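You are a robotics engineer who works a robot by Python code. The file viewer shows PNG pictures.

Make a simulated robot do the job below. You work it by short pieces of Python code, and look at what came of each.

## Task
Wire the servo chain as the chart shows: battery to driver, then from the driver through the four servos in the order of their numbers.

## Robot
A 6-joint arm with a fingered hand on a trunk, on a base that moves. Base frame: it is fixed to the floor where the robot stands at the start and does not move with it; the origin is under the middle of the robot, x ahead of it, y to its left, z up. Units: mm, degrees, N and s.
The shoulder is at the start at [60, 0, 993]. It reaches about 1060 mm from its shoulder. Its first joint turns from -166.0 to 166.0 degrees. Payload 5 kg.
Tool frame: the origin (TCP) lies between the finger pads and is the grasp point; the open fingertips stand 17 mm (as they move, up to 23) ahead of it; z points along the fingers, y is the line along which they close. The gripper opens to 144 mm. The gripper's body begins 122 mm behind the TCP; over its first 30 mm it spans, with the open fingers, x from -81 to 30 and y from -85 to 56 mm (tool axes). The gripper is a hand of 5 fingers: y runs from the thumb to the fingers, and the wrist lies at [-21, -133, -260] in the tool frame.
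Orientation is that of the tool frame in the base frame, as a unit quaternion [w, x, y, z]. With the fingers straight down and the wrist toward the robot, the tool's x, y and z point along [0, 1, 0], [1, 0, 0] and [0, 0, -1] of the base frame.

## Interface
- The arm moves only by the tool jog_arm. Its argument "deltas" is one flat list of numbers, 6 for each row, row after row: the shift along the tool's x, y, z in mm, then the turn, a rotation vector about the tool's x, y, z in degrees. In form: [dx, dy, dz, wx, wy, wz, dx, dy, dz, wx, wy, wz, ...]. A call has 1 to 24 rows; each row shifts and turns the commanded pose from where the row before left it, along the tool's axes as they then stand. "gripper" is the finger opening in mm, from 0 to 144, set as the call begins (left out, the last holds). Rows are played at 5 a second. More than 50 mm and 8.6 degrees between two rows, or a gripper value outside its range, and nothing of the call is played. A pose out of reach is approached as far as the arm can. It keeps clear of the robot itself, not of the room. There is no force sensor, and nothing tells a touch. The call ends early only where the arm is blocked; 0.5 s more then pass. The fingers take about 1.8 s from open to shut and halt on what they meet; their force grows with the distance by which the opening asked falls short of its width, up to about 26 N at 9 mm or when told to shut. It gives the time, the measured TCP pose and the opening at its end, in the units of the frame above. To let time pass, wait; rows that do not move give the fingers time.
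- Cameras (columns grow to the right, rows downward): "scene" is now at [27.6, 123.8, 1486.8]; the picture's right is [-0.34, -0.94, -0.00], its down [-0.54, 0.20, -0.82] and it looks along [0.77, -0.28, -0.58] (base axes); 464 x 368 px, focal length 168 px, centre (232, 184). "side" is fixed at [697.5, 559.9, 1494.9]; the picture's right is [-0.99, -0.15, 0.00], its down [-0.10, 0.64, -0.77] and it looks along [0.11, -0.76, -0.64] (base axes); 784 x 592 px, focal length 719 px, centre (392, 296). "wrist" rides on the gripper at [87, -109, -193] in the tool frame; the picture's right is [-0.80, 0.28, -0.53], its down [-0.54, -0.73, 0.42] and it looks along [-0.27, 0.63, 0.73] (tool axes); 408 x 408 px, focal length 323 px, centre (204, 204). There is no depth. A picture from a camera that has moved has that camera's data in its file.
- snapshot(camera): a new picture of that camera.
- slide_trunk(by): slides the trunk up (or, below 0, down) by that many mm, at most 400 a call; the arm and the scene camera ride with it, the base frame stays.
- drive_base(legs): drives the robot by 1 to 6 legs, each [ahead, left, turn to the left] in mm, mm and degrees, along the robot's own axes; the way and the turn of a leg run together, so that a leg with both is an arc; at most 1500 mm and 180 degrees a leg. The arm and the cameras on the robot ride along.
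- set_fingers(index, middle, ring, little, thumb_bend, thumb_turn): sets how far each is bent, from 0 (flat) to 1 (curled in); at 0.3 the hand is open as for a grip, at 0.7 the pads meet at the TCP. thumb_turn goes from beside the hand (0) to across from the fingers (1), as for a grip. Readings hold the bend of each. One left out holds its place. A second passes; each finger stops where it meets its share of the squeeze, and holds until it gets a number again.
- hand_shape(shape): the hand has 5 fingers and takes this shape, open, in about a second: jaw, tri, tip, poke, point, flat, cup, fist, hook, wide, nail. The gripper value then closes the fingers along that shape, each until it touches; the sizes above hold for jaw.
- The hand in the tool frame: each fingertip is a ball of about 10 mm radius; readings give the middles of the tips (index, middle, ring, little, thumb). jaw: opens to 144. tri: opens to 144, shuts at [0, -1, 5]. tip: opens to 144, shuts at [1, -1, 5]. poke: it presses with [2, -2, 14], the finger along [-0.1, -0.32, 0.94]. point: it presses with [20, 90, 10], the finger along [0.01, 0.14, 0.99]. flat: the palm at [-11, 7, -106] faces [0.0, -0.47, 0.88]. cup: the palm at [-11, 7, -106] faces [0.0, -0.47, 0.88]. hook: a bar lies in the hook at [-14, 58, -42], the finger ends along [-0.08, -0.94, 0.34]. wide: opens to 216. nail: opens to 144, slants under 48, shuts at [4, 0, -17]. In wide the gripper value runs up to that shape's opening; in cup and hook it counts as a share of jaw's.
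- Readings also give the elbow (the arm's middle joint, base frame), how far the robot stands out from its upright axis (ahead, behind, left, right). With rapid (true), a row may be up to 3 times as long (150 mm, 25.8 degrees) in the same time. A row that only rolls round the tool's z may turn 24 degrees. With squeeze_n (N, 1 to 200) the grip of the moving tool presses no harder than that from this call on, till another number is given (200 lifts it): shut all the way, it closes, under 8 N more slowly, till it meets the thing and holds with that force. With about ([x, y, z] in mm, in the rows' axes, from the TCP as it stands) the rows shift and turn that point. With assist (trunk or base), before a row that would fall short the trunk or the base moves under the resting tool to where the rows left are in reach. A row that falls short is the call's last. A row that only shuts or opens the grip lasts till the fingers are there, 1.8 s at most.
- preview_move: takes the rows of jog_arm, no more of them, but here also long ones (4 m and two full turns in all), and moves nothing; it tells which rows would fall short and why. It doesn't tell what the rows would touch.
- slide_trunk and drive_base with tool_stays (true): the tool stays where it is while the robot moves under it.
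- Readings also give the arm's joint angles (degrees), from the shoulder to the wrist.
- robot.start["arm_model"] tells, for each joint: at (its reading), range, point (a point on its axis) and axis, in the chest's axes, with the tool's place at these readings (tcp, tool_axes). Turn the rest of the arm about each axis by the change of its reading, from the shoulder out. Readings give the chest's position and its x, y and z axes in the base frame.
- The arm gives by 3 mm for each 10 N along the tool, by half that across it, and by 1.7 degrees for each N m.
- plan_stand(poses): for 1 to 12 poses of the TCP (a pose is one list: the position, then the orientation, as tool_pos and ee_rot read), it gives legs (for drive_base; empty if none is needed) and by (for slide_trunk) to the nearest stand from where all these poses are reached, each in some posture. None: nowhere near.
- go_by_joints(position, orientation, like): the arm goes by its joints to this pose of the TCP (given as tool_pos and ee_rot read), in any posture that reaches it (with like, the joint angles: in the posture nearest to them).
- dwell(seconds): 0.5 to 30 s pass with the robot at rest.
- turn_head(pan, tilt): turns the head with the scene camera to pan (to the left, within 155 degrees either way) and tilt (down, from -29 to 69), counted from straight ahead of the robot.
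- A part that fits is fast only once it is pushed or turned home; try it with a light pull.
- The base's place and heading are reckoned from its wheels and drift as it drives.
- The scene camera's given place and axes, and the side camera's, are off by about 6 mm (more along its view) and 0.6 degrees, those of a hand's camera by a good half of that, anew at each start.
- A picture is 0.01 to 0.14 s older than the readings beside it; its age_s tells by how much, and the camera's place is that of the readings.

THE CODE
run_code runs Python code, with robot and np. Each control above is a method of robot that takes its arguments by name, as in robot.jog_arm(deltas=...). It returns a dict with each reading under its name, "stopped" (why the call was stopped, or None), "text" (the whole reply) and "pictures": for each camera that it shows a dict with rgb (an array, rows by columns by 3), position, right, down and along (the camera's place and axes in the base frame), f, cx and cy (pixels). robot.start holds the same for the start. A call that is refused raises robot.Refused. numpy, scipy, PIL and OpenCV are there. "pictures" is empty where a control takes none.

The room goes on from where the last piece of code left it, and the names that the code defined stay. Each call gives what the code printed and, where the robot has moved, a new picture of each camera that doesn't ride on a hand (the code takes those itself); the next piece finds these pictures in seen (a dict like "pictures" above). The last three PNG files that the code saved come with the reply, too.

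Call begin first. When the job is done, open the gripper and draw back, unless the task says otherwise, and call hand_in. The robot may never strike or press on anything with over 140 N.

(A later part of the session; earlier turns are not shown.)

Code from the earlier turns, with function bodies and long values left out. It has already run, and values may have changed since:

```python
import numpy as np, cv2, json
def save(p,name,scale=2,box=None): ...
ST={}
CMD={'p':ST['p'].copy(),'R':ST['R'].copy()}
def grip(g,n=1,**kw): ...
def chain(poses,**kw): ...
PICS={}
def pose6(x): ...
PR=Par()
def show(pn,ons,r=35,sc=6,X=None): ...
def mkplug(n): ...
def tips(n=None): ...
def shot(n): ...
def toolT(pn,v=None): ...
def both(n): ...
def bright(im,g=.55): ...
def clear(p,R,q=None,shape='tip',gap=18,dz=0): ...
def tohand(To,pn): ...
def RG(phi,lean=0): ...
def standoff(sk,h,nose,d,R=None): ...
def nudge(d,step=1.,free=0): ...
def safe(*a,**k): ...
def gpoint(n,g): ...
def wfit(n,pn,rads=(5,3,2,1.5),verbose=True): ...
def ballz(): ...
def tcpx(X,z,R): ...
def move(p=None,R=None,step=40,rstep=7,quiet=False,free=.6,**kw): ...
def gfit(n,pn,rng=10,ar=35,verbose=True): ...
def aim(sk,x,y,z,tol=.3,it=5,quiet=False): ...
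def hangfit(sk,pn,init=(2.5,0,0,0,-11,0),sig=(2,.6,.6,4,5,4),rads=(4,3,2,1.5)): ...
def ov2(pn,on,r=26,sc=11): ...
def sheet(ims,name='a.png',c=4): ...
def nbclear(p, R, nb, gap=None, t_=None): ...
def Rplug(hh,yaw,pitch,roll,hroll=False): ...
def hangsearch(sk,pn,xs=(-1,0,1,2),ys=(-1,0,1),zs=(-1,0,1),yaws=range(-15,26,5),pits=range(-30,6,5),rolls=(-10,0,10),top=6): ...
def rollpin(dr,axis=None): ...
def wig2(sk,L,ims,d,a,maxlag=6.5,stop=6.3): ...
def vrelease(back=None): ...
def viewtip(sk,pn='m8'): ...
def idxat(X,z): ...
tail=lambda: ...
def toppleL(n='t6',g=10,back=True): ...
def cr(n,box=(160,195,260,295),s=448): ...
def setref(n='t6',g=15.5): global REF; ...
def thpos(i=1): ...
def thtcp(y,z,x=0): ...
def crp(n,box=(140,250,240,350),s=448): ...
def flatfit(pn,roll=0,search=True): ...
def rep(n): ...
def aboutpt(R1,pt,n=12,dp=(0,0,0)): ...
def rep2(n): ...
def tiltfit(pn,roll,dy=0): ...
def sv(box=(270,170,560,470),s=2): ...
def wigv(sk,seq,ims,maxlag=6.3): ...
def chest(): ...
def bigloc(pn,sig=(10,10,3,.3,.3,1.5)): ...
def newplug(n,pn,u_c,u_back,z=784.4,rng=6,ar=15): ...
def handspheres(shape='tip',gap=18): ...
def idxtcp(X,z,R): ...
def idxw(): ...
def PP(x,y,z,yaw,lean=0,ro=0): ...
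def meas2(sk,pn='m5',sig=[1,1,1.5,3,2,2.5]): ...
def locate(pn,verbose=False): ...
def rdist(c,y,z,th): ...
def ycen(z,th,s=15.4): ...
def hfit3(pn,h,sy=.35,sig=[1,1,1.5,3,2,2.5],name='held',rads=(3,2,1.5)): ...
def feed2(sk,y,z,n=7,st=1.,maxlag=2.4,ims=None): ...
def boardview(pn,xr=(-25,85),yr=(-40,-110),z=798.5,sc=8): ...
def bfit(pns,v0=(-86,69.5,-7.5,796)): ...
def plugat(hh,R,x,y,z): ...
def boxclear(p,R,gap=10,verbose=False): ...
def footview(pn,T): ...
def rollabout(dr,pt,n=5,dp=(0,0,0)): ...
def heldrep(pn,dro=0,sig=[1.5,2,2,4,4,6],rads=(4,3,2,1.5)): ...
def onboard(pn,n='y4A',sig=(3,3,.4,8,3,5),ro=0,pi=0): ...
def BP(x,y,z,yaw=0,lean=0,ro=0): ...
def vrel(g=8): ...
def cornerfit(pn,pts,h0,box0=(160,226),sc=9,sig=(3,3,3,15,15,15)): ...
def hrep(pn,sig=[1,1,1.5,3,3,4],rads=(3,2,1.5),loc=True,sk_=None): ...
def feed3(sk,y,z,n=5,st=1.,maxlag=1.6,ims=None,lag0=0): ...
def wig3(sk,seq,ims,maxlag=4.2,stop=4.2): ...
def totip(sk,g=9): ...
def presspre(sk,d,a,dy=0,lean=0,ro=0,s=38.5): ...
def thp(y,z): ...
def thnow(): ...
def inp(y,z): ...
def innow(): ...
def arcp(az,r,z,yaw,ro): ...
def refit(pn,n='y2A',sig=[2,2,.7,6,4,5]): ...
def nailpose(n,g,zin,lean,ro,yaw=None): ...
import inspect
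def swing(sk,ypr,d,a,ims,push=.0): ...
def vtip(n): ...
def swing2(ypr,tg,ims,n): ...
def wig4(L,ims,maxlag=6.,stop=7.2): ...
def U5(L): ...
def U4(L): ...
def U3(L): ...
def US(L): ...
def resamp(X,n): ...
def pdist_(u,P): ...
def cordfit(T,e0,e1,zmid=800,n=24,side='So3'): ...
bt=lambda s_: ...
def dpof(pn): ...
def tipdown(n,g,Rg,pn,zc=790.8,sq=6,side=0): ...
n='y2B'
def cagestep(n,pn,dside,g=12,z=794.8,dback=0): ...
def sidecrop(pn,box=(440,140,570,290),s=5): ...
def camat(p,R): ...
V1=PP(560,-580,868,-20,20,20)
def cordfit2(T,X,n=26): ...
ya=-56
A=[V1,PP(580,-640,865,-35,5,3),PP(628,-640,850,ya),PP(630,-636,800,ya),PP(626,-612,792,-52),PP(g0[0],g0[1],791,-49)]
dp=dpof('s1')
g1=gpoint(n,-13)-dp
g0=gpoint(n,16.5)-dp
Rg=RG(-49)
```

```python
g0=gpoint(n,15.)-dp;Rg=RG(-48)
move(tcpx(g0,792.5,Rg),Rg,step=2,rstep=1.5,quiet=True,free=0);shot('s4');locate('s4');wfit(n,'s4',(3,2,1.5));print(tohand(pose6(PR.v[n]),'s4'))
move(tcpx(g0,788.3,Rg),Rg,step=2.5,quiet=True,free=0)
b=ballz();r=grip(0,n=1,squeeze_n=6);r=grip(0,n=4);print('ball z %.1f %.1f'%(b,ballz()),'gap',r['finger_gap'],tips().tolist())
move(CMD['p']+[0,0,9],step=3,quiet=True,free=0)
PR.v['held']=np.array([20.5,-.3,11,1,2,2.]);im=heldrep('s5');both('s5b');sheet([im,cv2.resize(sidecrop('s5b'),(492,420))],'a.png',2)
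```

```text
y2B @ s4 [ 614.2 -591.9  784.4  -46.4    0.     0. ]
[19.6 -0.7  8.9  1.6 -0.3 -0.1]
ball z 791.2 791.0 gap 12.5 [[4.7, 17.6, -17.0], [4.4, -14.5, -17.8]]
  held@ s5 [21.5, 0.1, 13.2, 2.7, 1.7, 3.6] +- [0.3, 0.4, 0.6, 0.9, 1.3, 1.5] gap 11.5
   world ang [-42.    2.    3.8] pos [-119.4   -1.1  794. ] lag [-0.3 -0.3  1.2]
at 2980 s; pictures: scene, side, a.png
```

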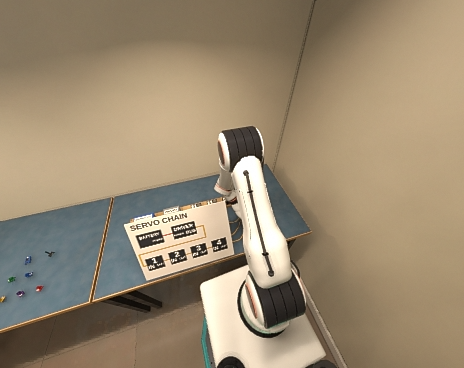

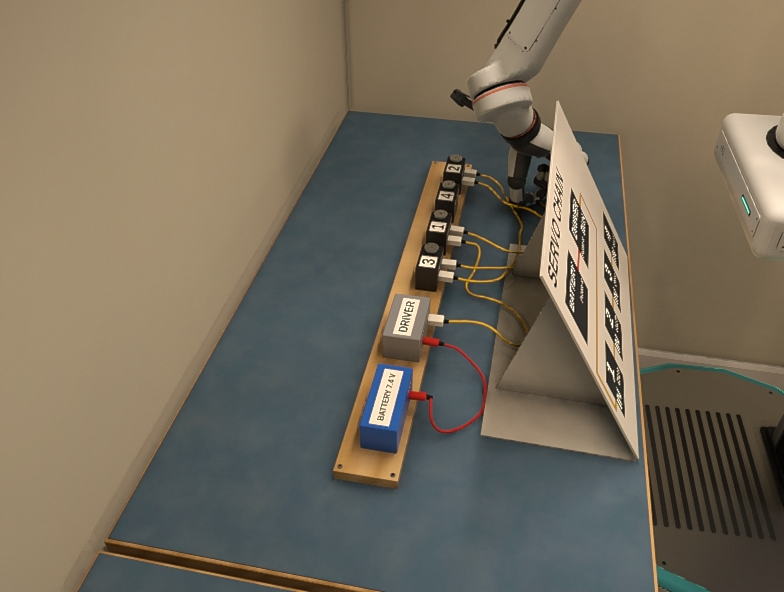

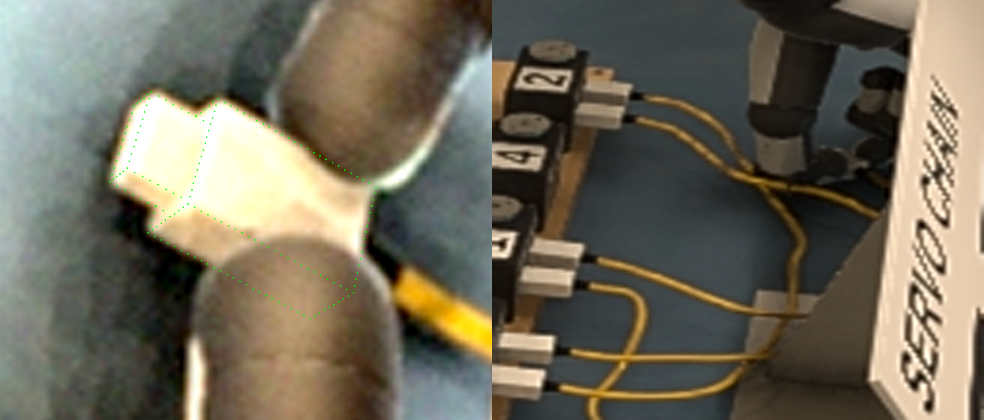

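```python
grip(0,n=1,squeeze_n=8)
A=[PP(580,-603,800,-52),PP(572,-605,822,-52),PP(575,-600,850,-48,4)]
for m,q in chain(A,shape='nail',gap=12): print(m,q)
ims=[];W=[]
for i,P in enumerate(A):
    move(*P,step=4,rstep=1.5,quiet=True,free=0);pn='t%d'%i;both(pn);W.append(heldrep(pn,sig=[1,1,1.5,3,4,4]));ims.append(cv2.resize(bright(PICS[pn]['rgb'],.7),(650,650)))
sheet(ims,'a.png',3);sheet(W,'b.png',3)
```

```text
{'chart': 14, 'dev': 79, 'table': 8, 'wall': 267, 'rwall': 232, 'jump': 2, 'err': np.float64(0.0), 'j6': 64} [  6.7  43.    0.  114.6 -48.7  64.1 143.4]
{'chart': 25, 'dev': 100, 'table': 32, 'wall': 285, 'rwall': 229, 'jump': 4, 'err': np.float64(0.0), 'j6': 65} [  7.   39.2   0.  117.1 -48.9  65.3 142. ]
{'chart': 33, 'dev': 103, 'table': 46, 'wall': 275, 'rwall': 229, 'jump': 5, 'err': np.float64(0.0), 'j6': 68} [  7.1  35.7   0.  116.9 -48.5  69.8 132.3]
  held@ t0 [21.6, 0.4, 13.3, 3.5, 0.8, 2.8] +- [0.2, 0.4, 0.6, 0.9, 1.3, 2.1] gap 11.2
   world ang [-44.9   0.9   3. ] pos [-141.5  -23.9  794.9] lag [-0.1  0.3 -0.6]
  held@ t1 [21.5, 0.5, 13.3, 3.6, 0.4, 3.1] +- [0.2, 0.4, 0.6, 0.9, 1.3, 2.0] gap 11.2
   world ang [-44.7   0.5   3.4] pos [-151.1  -25.1  819.3] lag [ 0.2  0.1 -0.4]
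  held@ t2 [21.6, 0.8, 13.9, 4.1, -0.7, 6.6] +- [0.2, 0.4, 0.6, 0.9, 1.3, 1.3] gap 11.2
   world ang [-40.6   3.3   6.9] pos [-147.9  -18.8  844.5] lag [ 0.1  0.1 -1.4]
at 2986 s; pictures: scene, side, a.png, b.png
```

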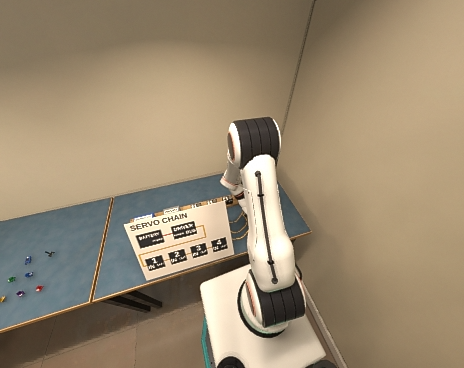

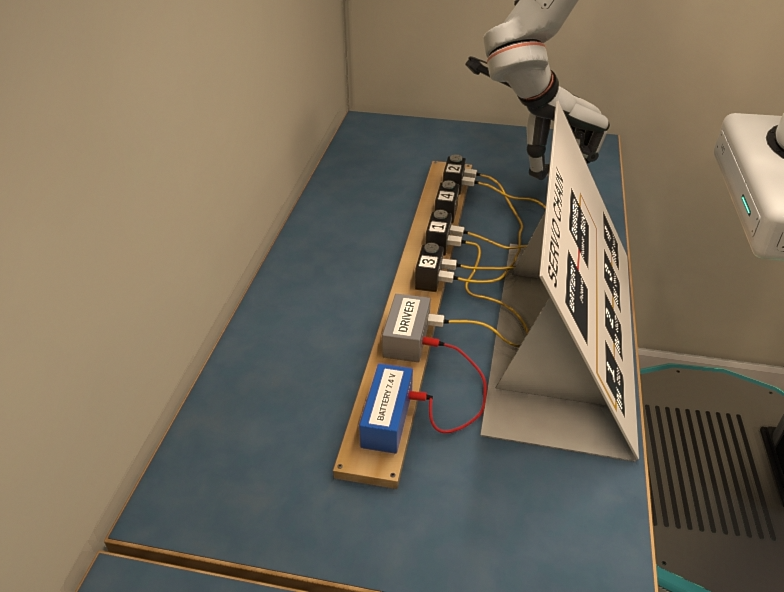

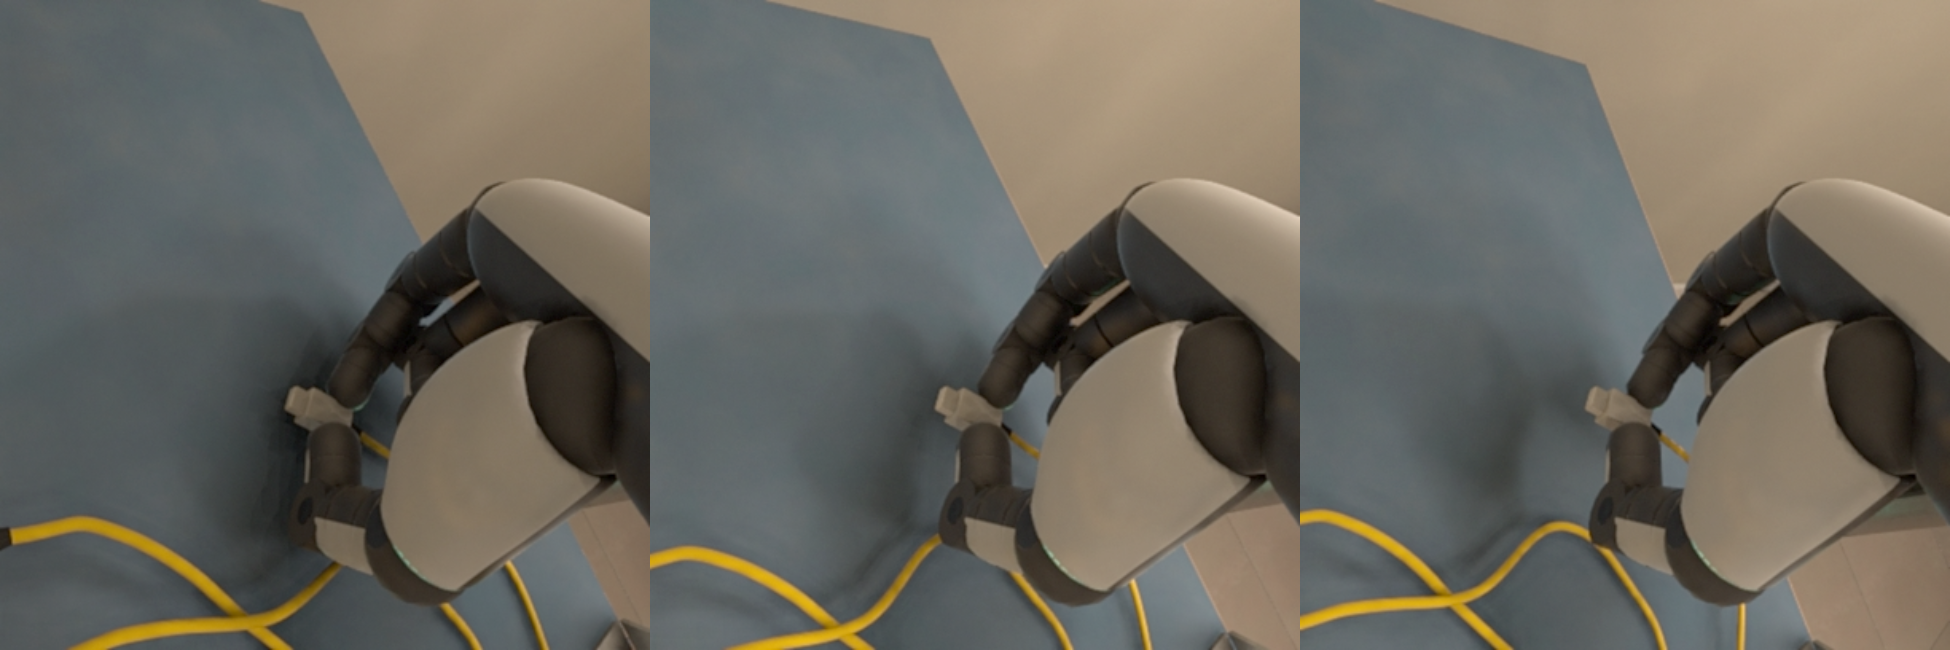

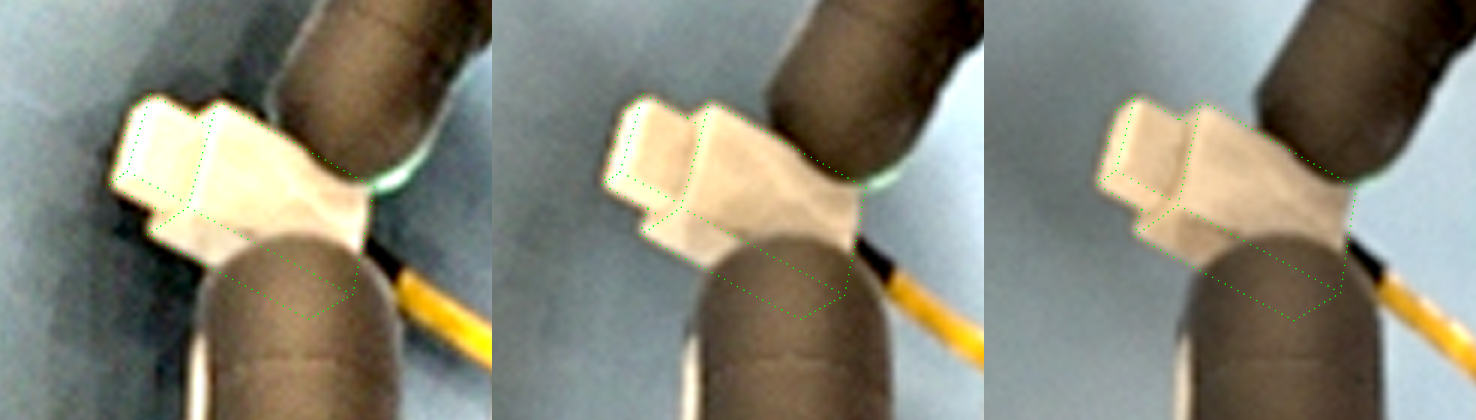

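```python
sk='s4in';hh=PR.v['held'].copy()
A=[PP(605,-575,872,-38,8),PP(645,-540,872,-24,8),PP(685,-508,862,-12,5),PP(700,-495,845,-7,2)]
for m,q in chain(A,shape='nail',gap=12): print(m,q)
W=[];ims=[]
for i,P in enumerate(A):
    safe([P],cl=6,step=6,rstep=2);pn='u%d'%i;both(pn);W.append(heldrep(pn,sig=[1,1,1.5,3,4,4]))
    if i>0: ims.append(sidecrop(pn,(420,150,560,310),4.5))
sheet(ims,'a.png',3);sheet(W,'b.png',4)
```

```text
{'chart': 43, 'dev': 97, 'table': 71, 'wall': 241, 'rwall': 238, 'jump': 6, 'err': np.float64(0.0), 'j6': 72} [  3.3  34.9   0.  113.2 -49.9  75.  121.2]
{'chart': 23, 'dev': 70, 'table': 82, 'wall': 215, 'rwall': 258, 'jump': 2, 'err': np.float64(0.0), 'j6': 74} [ -3.   36.2   0.  110.7 -53.9  73.7 116.9]
{'chart': 22, 'dev': 40, 'table': 72, 'wall': 204, 'rwall': 290, 'jump': 2, 'err': np.float64(0.0), 'j6': 69} [ -8.1  38.    0.  109.2 -58.4  68.5 118.3]
{'chart': 32, 'dev': 26, 'table': 55, 'wall': 206, 'rwall': 318, 'jump': 3, 'err': np.float64(0.0), 'j6': 63} [-10.1  39.7   0.  110.  -61.7  63.2 123.6]
at [ 599.9 -572.1  855.2] err [ 0.2  0.1 -0.1] [-0.1  0.  -0.1] gap 11.2 J [3.2, 34.7, 0.0, 113.3, -50.0, 75.2, 121.3]
  held@ u0 [21.6, 0.9, 14.1, 4.0, -0.5, 7.6] +- [0.3, 0.4, 0.6, 1.0, 1.3, 1.4] gap 11.2
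   world ang [-30.6   7.6   8.1] pos [-119.6    9.9  866.5] lag [ 0.1  0.  -0. ]
at [ 639.3 -537.8  855.5] err [0.1 0.7 0.2] [ 0.3 -0.1 -0.1] gap 11.2 J [-2.9, 36.0, 0.0, 110.8, -53.7, 73.6, 116.8]
  held@ u1 [21.6, 1.0, 14.1, 4.2, -1.0, 7.1] +- [0.3, 0.4, 0.6, 1.0, 1.2, 1.4] gap 11.2
   world ang [-16.5   7.    7.9] pos [-79.   51.6 866.9] lag [0.  0.3 0.1]
at [ 678.5 -507.9  845. ] err [-1.4  0.   0. ] [-0.3 -0.1 -0. ] gap 11.2 J [-8.3, 37.9, 0.0, 109.5, -58.6, 68.7, 118.6]
  held@ u2 [21.5, 1.1, 14.4, 4.6, -3.2, 5.9] +- [0.2, 0.4, 0.6, 1.0, 1.4, 1.7] gap 11.2
   world ang [-4.   1.7  6.1] pos [-38.2  88.4 857.1] lag [-0.6 -0.   0. ]
at [ 697.2 -496.   827.1] err [ 1.4 -0.5 -0.6] [ 0.2 -0.2 -0.1] gap 11.2 J [-9.9, 39.5, 0.0, 110.1, -61.6, 63.0, 123.5]
  held@ u3 [21.9, 0.8, 13.8, 3.5, 1.3, 7.9] +- [0.3, 0.3, 0.6, 0.9, 1.3, 1.7] gap 11.2
   world ang [-0.2  3.2  8.3] pos [-23.3 104.1 841. ] lag [ 0.6 -0.2 -0.3]
at 2995 s; pictures: scene, side, a.png, b.png
```

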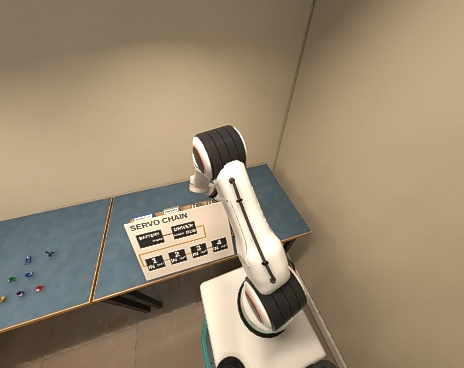

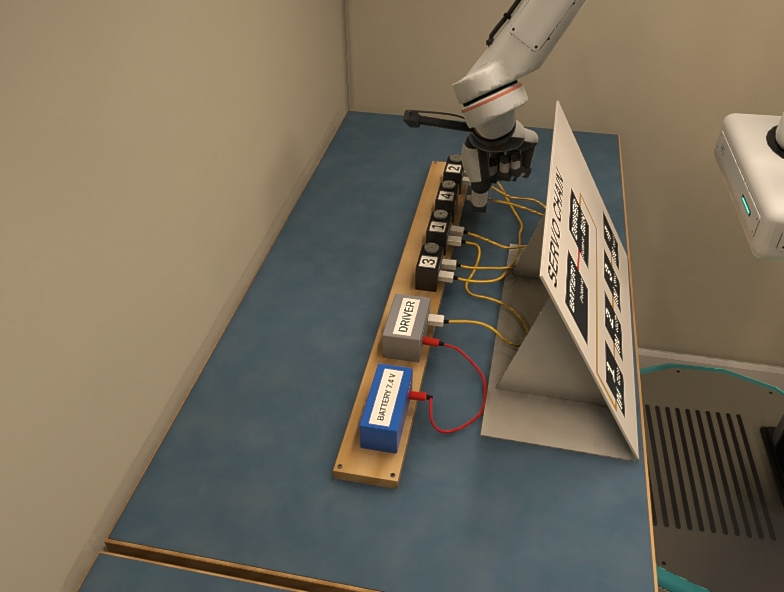

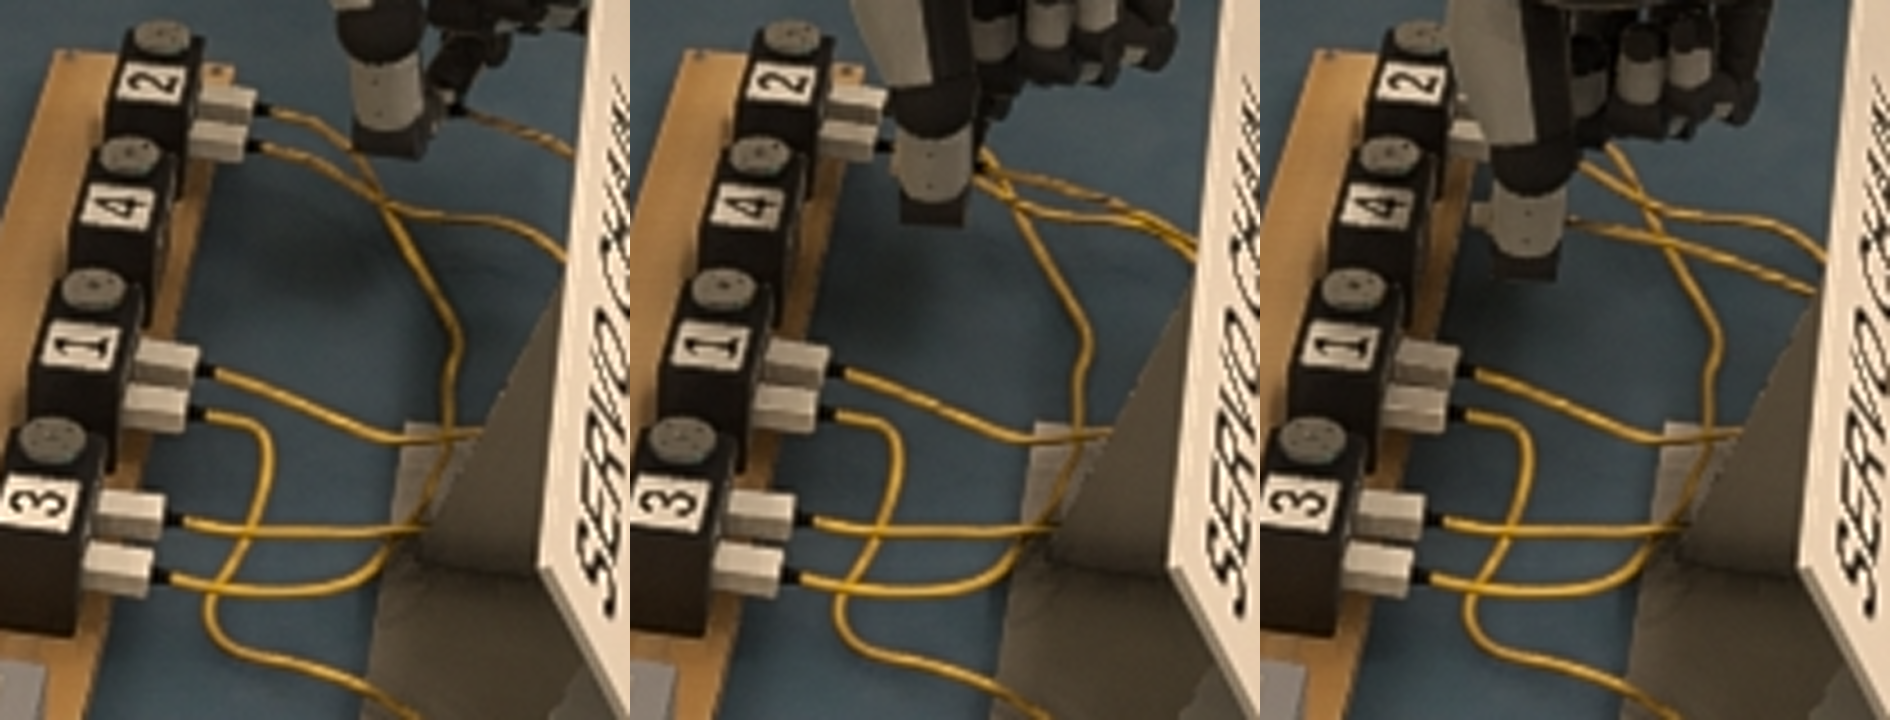

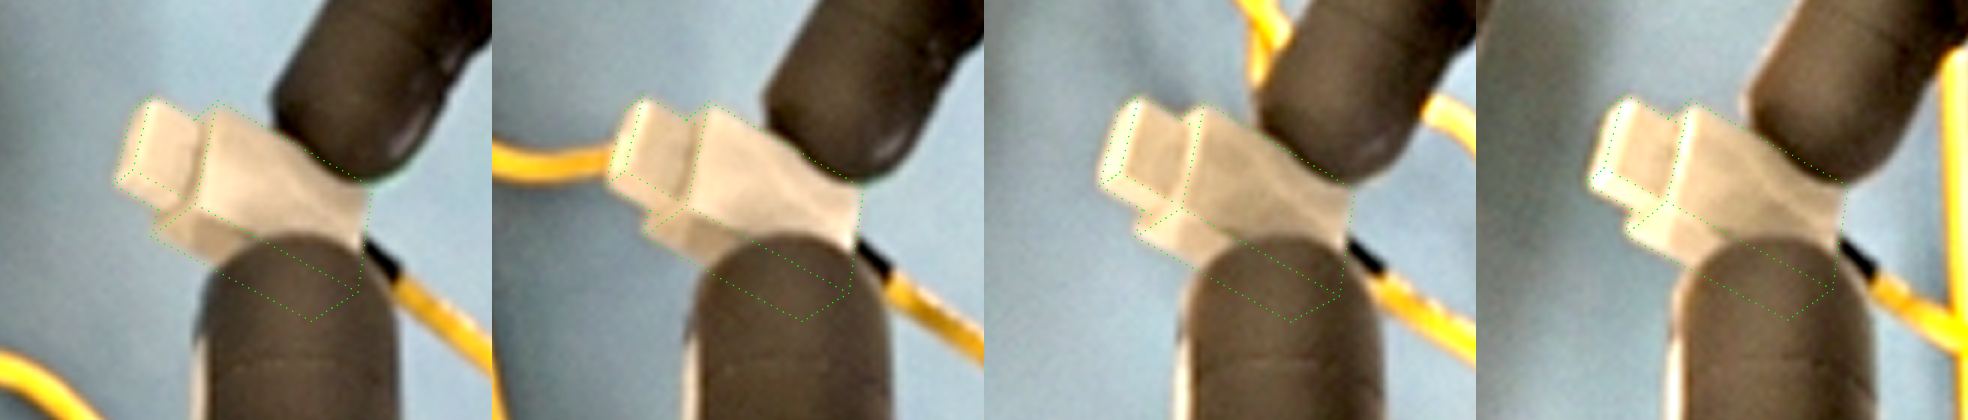

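```python
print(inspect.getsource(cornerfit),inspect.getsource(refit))
ims=[]
for pn in ('t1','u1','u3'):
    for ro in (2.5,7.5):
        ims.append(cv2.resize(hfit3(pn,np.array([21.6,.5,13.4,3.5,.5,ro]),sig=[1,1,1.5,3,4,.3],rads=(2,1.5)),(656,560)))
sheet([ims[i] for i in (0,2,4,1,3,5)],'a.png',3)
hh=np.array([21.6,.5,13.4,3.5,.5,3.])
for hro in (-4,-3,-2,0,2):
    Ri=Rplug(hh,0,.5,hro+3,hroll=True);print(hro,[(clear(standoff(sk,hh,7,d,Ri),Ri,None,'nail',11)['chart'],float(nbclear(standoff(sk,hh,7,d,Ri),Ri,'s1out'))) for d in (10,0,-7)])
```

```text
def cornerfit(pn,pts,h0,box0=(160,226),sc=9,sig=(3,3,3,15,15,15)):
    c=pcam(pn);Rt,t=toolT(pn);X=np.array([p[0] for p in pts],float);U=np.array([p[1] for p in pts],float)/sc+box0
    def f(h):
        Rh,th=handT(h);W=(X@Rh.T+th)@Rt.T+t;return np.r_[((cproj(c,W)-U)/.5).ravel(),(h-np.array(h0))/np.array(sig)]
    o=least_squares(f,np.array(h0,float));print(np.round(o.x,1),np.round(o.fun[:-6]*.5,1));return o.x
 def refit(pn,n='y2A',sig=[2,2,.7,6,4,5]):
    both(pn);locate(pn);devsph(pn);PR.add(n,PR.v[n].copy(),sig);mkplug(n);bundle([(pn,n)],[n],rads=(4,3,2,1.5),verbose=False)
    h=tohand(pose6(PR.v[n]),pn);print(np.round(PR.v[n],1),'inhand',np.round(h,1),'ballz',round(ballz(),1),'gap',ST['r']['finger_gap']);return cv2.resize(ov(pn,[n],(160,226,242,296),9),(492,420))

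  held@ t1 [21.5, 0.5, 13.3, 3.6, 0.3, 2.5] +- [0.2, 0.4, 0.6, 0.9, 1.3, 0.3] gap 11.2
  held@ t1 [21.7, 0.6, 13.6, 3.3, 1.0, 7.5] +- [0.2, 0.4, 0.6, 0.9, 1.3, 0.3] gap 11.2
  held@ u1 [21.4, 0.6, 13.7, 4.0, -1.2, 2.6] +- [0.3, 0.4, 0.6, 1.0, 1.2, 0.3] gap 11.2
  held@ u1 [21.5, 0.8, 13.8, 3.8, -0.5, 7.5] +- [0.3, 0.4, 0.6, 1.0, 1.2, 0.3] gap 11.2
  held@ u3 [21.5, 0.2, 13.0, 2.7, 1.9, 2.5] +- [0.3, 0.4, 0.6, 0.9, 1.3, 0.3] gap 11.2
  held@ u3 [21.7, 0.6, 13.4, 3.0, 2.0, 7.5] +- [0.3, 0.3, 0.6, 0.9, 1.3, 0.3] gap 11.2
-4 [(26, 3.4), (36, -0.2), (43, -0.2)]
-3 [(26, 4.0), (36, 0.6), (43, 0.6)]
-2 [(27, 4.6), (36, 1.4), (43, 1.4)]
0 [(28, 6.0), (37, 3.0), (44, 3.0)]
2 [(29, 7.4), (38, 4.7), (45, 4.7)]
at 2995 s; pictures: a.png
```

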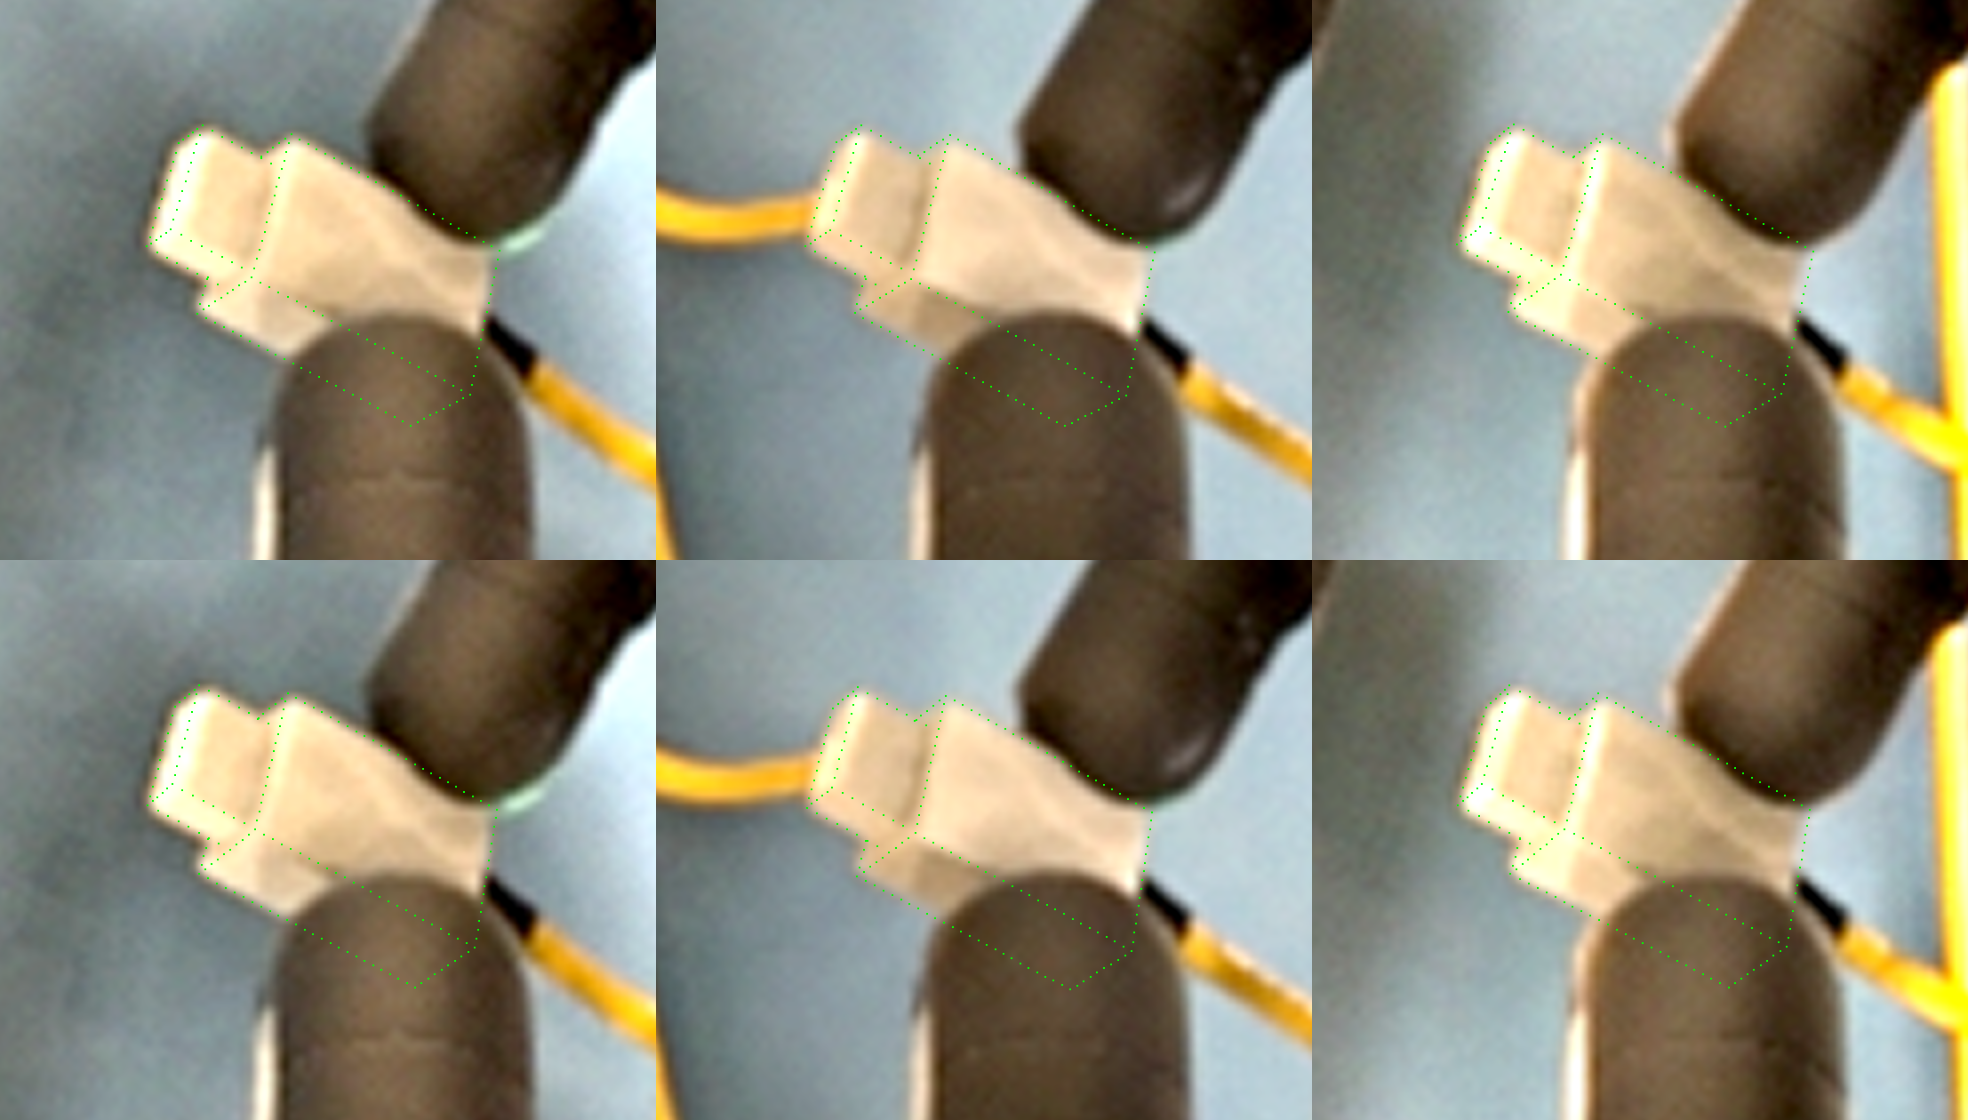

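```python
hh=np.array([21.6,.6,13.5,3.4,.8,6.3]);PR.v['held']=hh.copy()
Ri=Rplug(hh,0,.5,4.8,hroll=True);ps=standoff(sk,hh,7,11,Ri)
safe([(ps+[0,0,10],Ri),(ps,Ri)],cl=4,step=4,rstep=2)
im=hrep('v1',sig=[1,1,1.5,3,3,2]);sheet([im,cv2.resize(sidecrop('v1',(425,170,515,260),5),(492,420))],'a.png',2);print(nbclear(ST['p'],ST['R'],'s1out'))
save(bright(PICS['v1']['rgb'],.8),'b.png',2)
```

```text
at [ 700.7 -490.7  803.6] err [-0.9 -0.7 -0.3] [-0.1  0.1  0. ] gap 11.2 J [-11.8, 43.2, 0.0, 109.4, -65.0, 61.8, 130.3]
  held@ v1 [21.4, 0.3, 13.0, 3.5, 1.0, 6.0] +- [0.3, 0.5, 0.8, 0.9, 1.2, 1.4] gap 11.2
   ang [0.1 1.  4.5] tip [-12.9   1.8  -0.4] lag [-0.3 -0.3 -0.1]
6.3
at 2997 s; pictures: scene, side, a.png, b.png
```

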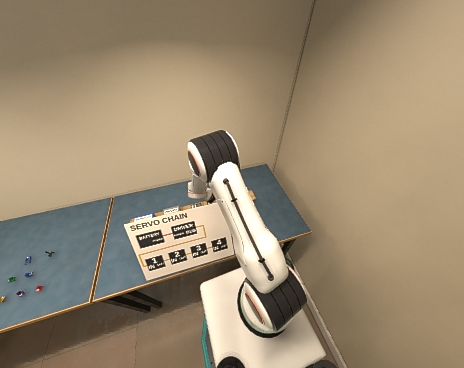

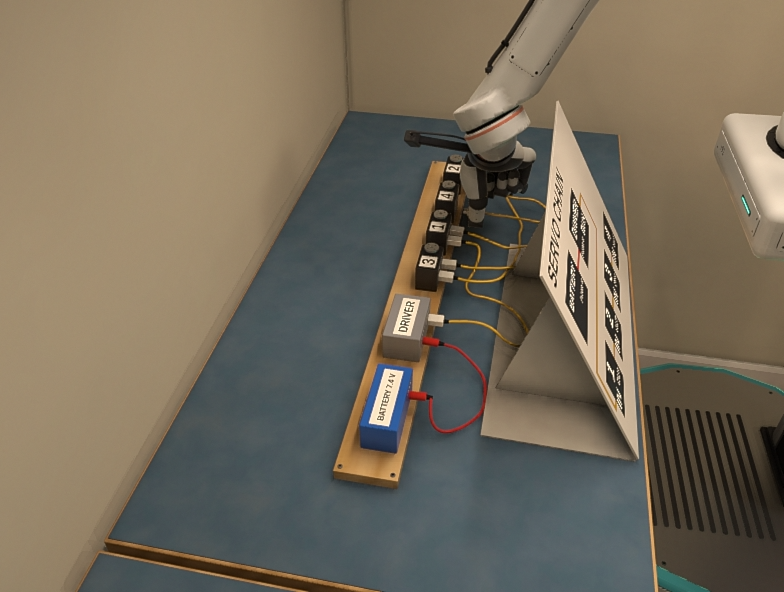

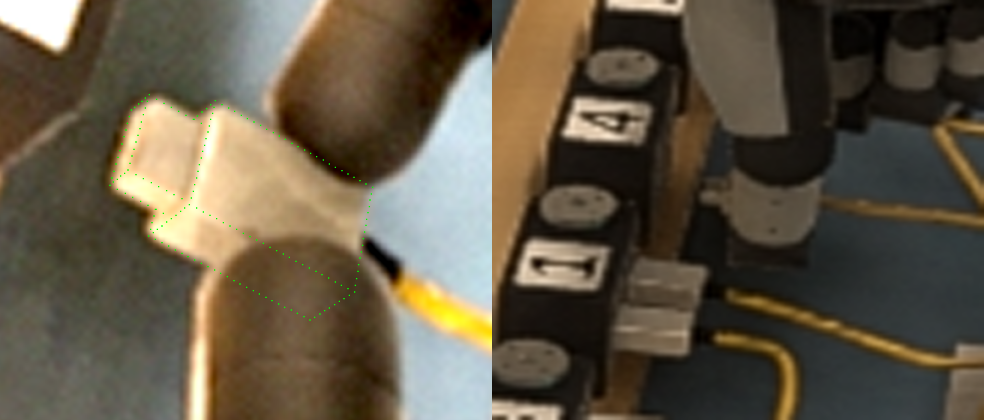

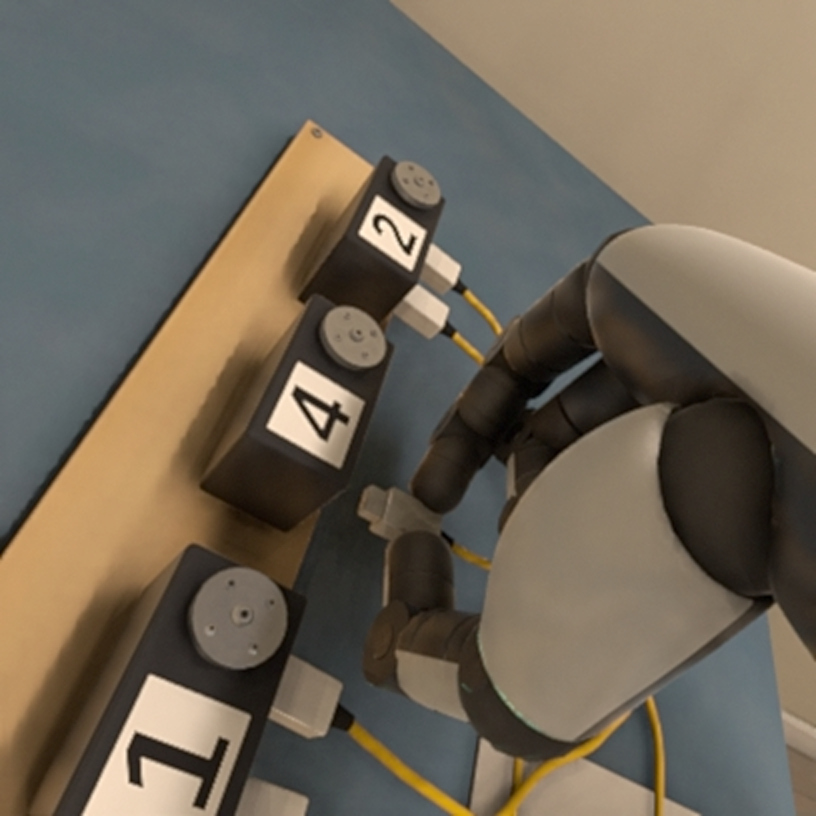

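```python
aim(sk,-7,0,.3);im1=hrep('v2',sig=[1,1,1.5,3,3,2]);aim(sk,-3.5,0,.3);aim(sk,-1.8,0,.3,tol=.25);im2=hrep('v3',sig=[.5,.5,.7,2,2,1.5])
Rt,t=toolT('v3');print(nbclear(t,Rt,'s1out'));d1,a1=hangfit('s1out','v3',(6.8,0,0,0,0,0))
sheet([im1,im2,cv2.resize(sidecrop('v3',(425,170,515,260),5),(492,420)),cv2.resize(ov2('v3',['seat'],45,5),(492,420))],'a.png',4)
```

```text
aim [-7.2  0.5  0.6] tries 5 lag [-1.3  1.9  1.2]
  held@ v2 [21.5, 0.3, 12.9, 4.1, 0.8, 6.0] +- [0.4, 0.5, 0.9, 1.0, 1.2, 1.4] gap 11.2
   ang [0.8 0.8 4.5] tip [-7.1  0.5  0.6] lag [-1.3  1.9  1.2]
aim [-3.6 -0.6  0.3] tries 5 lag [-1.2  0.1 -0.8]
aim [-1.6  0.5  0.7] tries 5 lag [0.8 0.1 0.8]
  held@ v3 [21.6, 0.3, 12.9, 4.6, 1.0, 5.9] +- [0.3, 0.3, 0.5, 1.3, 1.4, 1.1] gap 11.2
   ang [1.2 1.  4.4] tip [-1.6  0.6  0.6] lag [0.8 0.1 0.8]
2.4
  s1out v3 tip [6.3, -0.4, 0.3] ang [-3.6, -4.8, 3.6] +- [0.6, 0.3, 0.6, 0.9, 3.4, 0.9]
at 3005 s; pictures: scene, side, a.png
```

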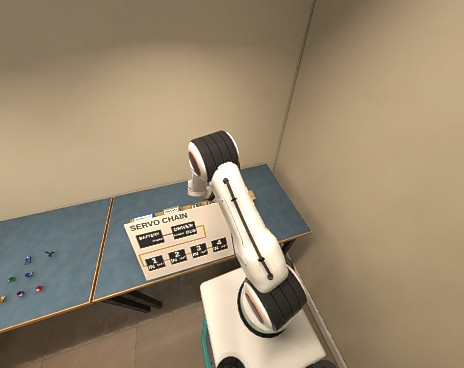

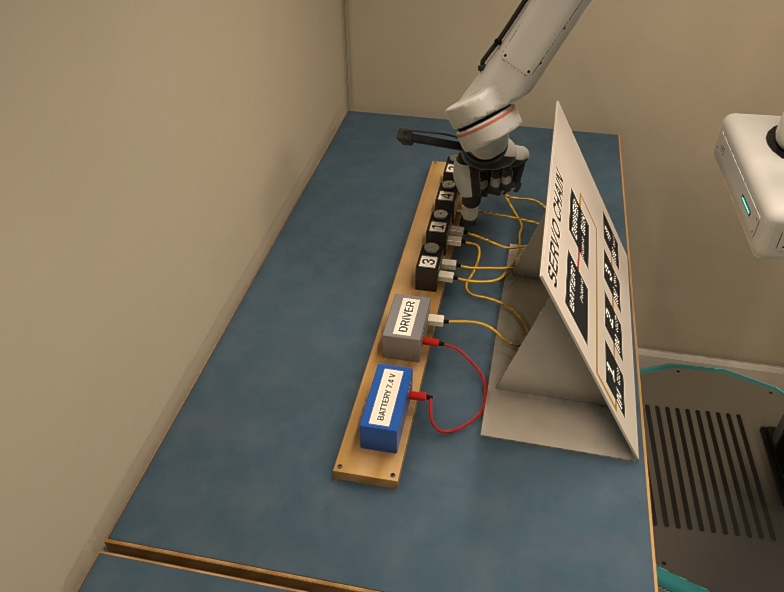

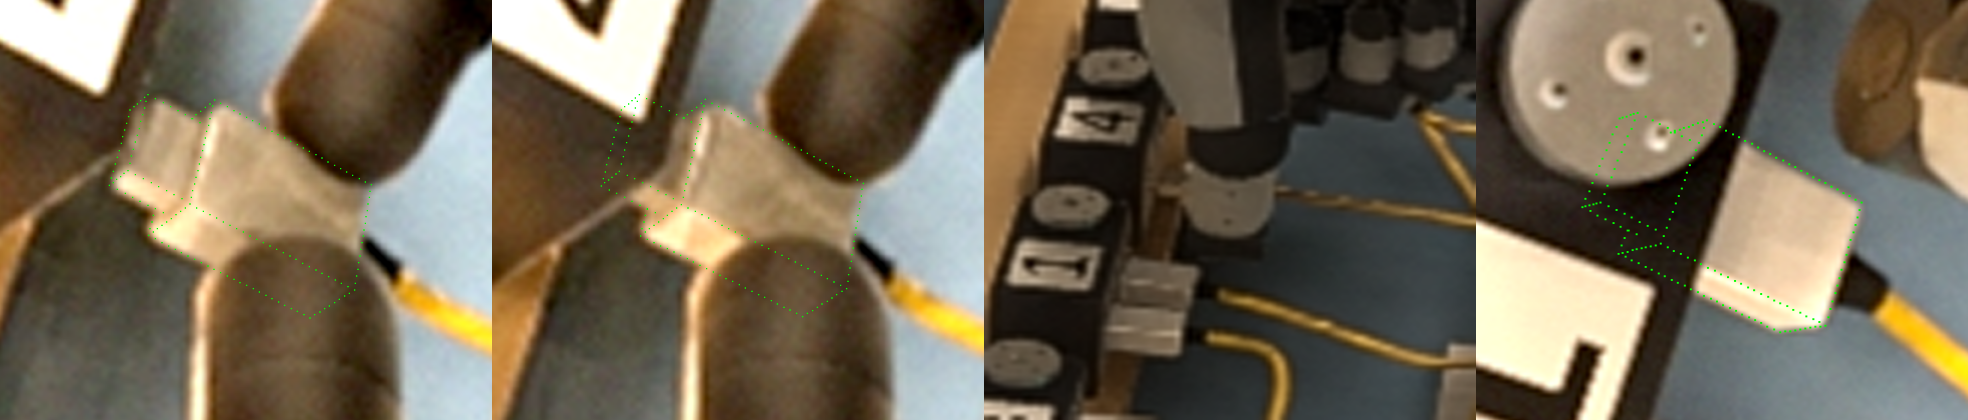

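```python
nudge([0,-.3,-.2],1);ims=[];feed2(sk,0,.2,n=6,st=.9,maxlag=2.,ims=ims);sheet(ims,'a.png',4)
```

```text
k674 pinch [-26.4   2.1   4.7] tip [-1.4  0.4  0.1] lag [-0.3 -0.6  0.4] gap 11.2
k675 pinch [-25.6   1.6   4.7] tip [-0.6 -0.1  0.2] lag [-0.4  0.2  0.4] gap 11.2
k676 pinch [-24.4   2.    5.2] tip [0.6 0.2 0.6] lag [-0.4  1.3  0.5] gap 11.2
k677 pinch [-24.    1.4   4.6] tip [ 1.  -0.3  0.1] lag [-0.5  1.4  0.9] gap 11.2
k678 pinch [-22.8   1.7   4.8] tip [ 2.2 -0.   0.2] lag [ 0.2  0.6 -1.3] gap 11.2
k679 pinch [-22.5   1.5   4.7] tip [ 2.5 -0.2  0.1] lag [-0.7  0.6 -1.3] gap 11.2
at 3008 s; pictures: scene, side, a.png
```

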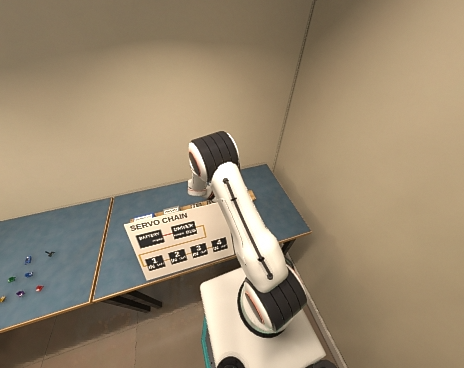

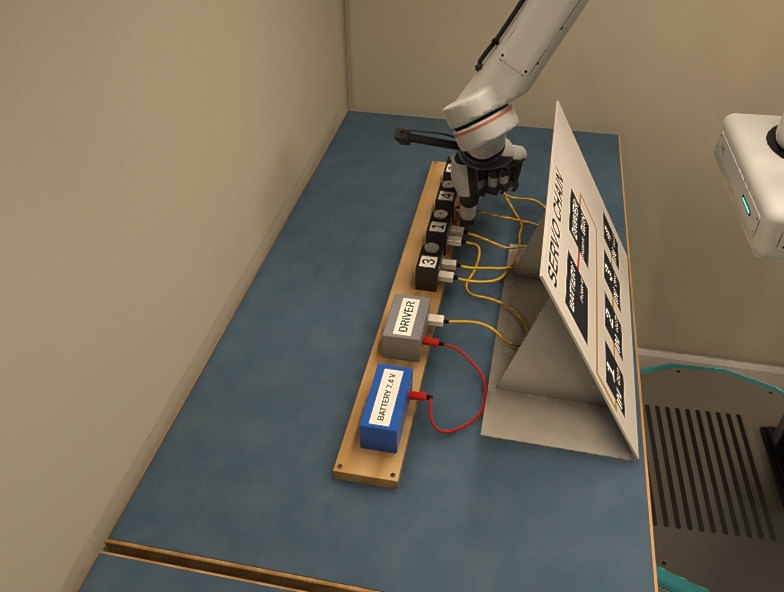

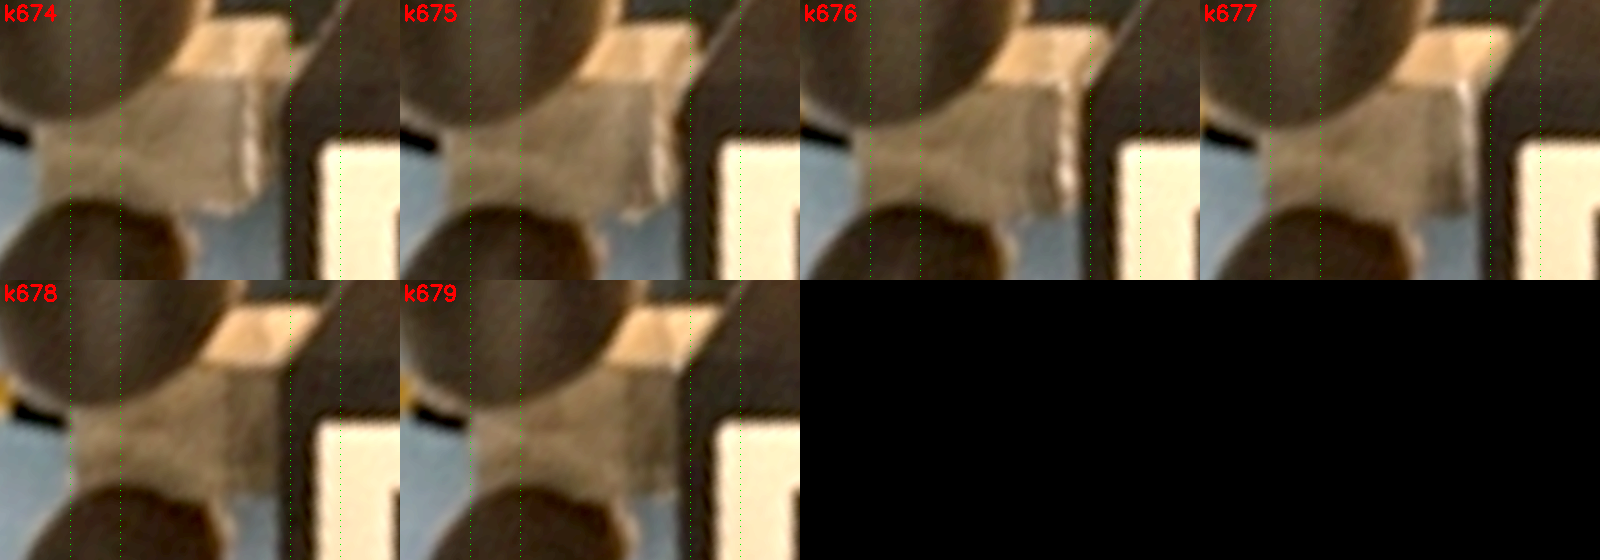

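```python
grip(0,n=2,squeeze_n=13);ims=[];wigv(sk,[[1,0,0],[1,-.4,0],[1,.4,.3],[.8,0,-.5]],ims,maxlag=5.);sheet(ims,'a.png',4)
```

```text
k680 [1, 0, 0] pinch [-22.3   1.6   5. ] lag [-1.4  0.7 -1. ] gap 10.0
k681 [1, -0.4, 0] pinch [-21.6   1.6   5.2] lag [-2.8 -0.1  0.5] gap 10.0
k682 [1, 0.4, 0.3] pinch [-21.4   1.5   5.3] lag [-3.5 -0.7  0.4] gap 10.0
k683 [0.8, 0, -0.5] pinch [-20.4   1.6   4.6] lag [-3.2 -0.8  0.2] gap 9.9
at 3010 s; pictures: scene, side, a.png
```

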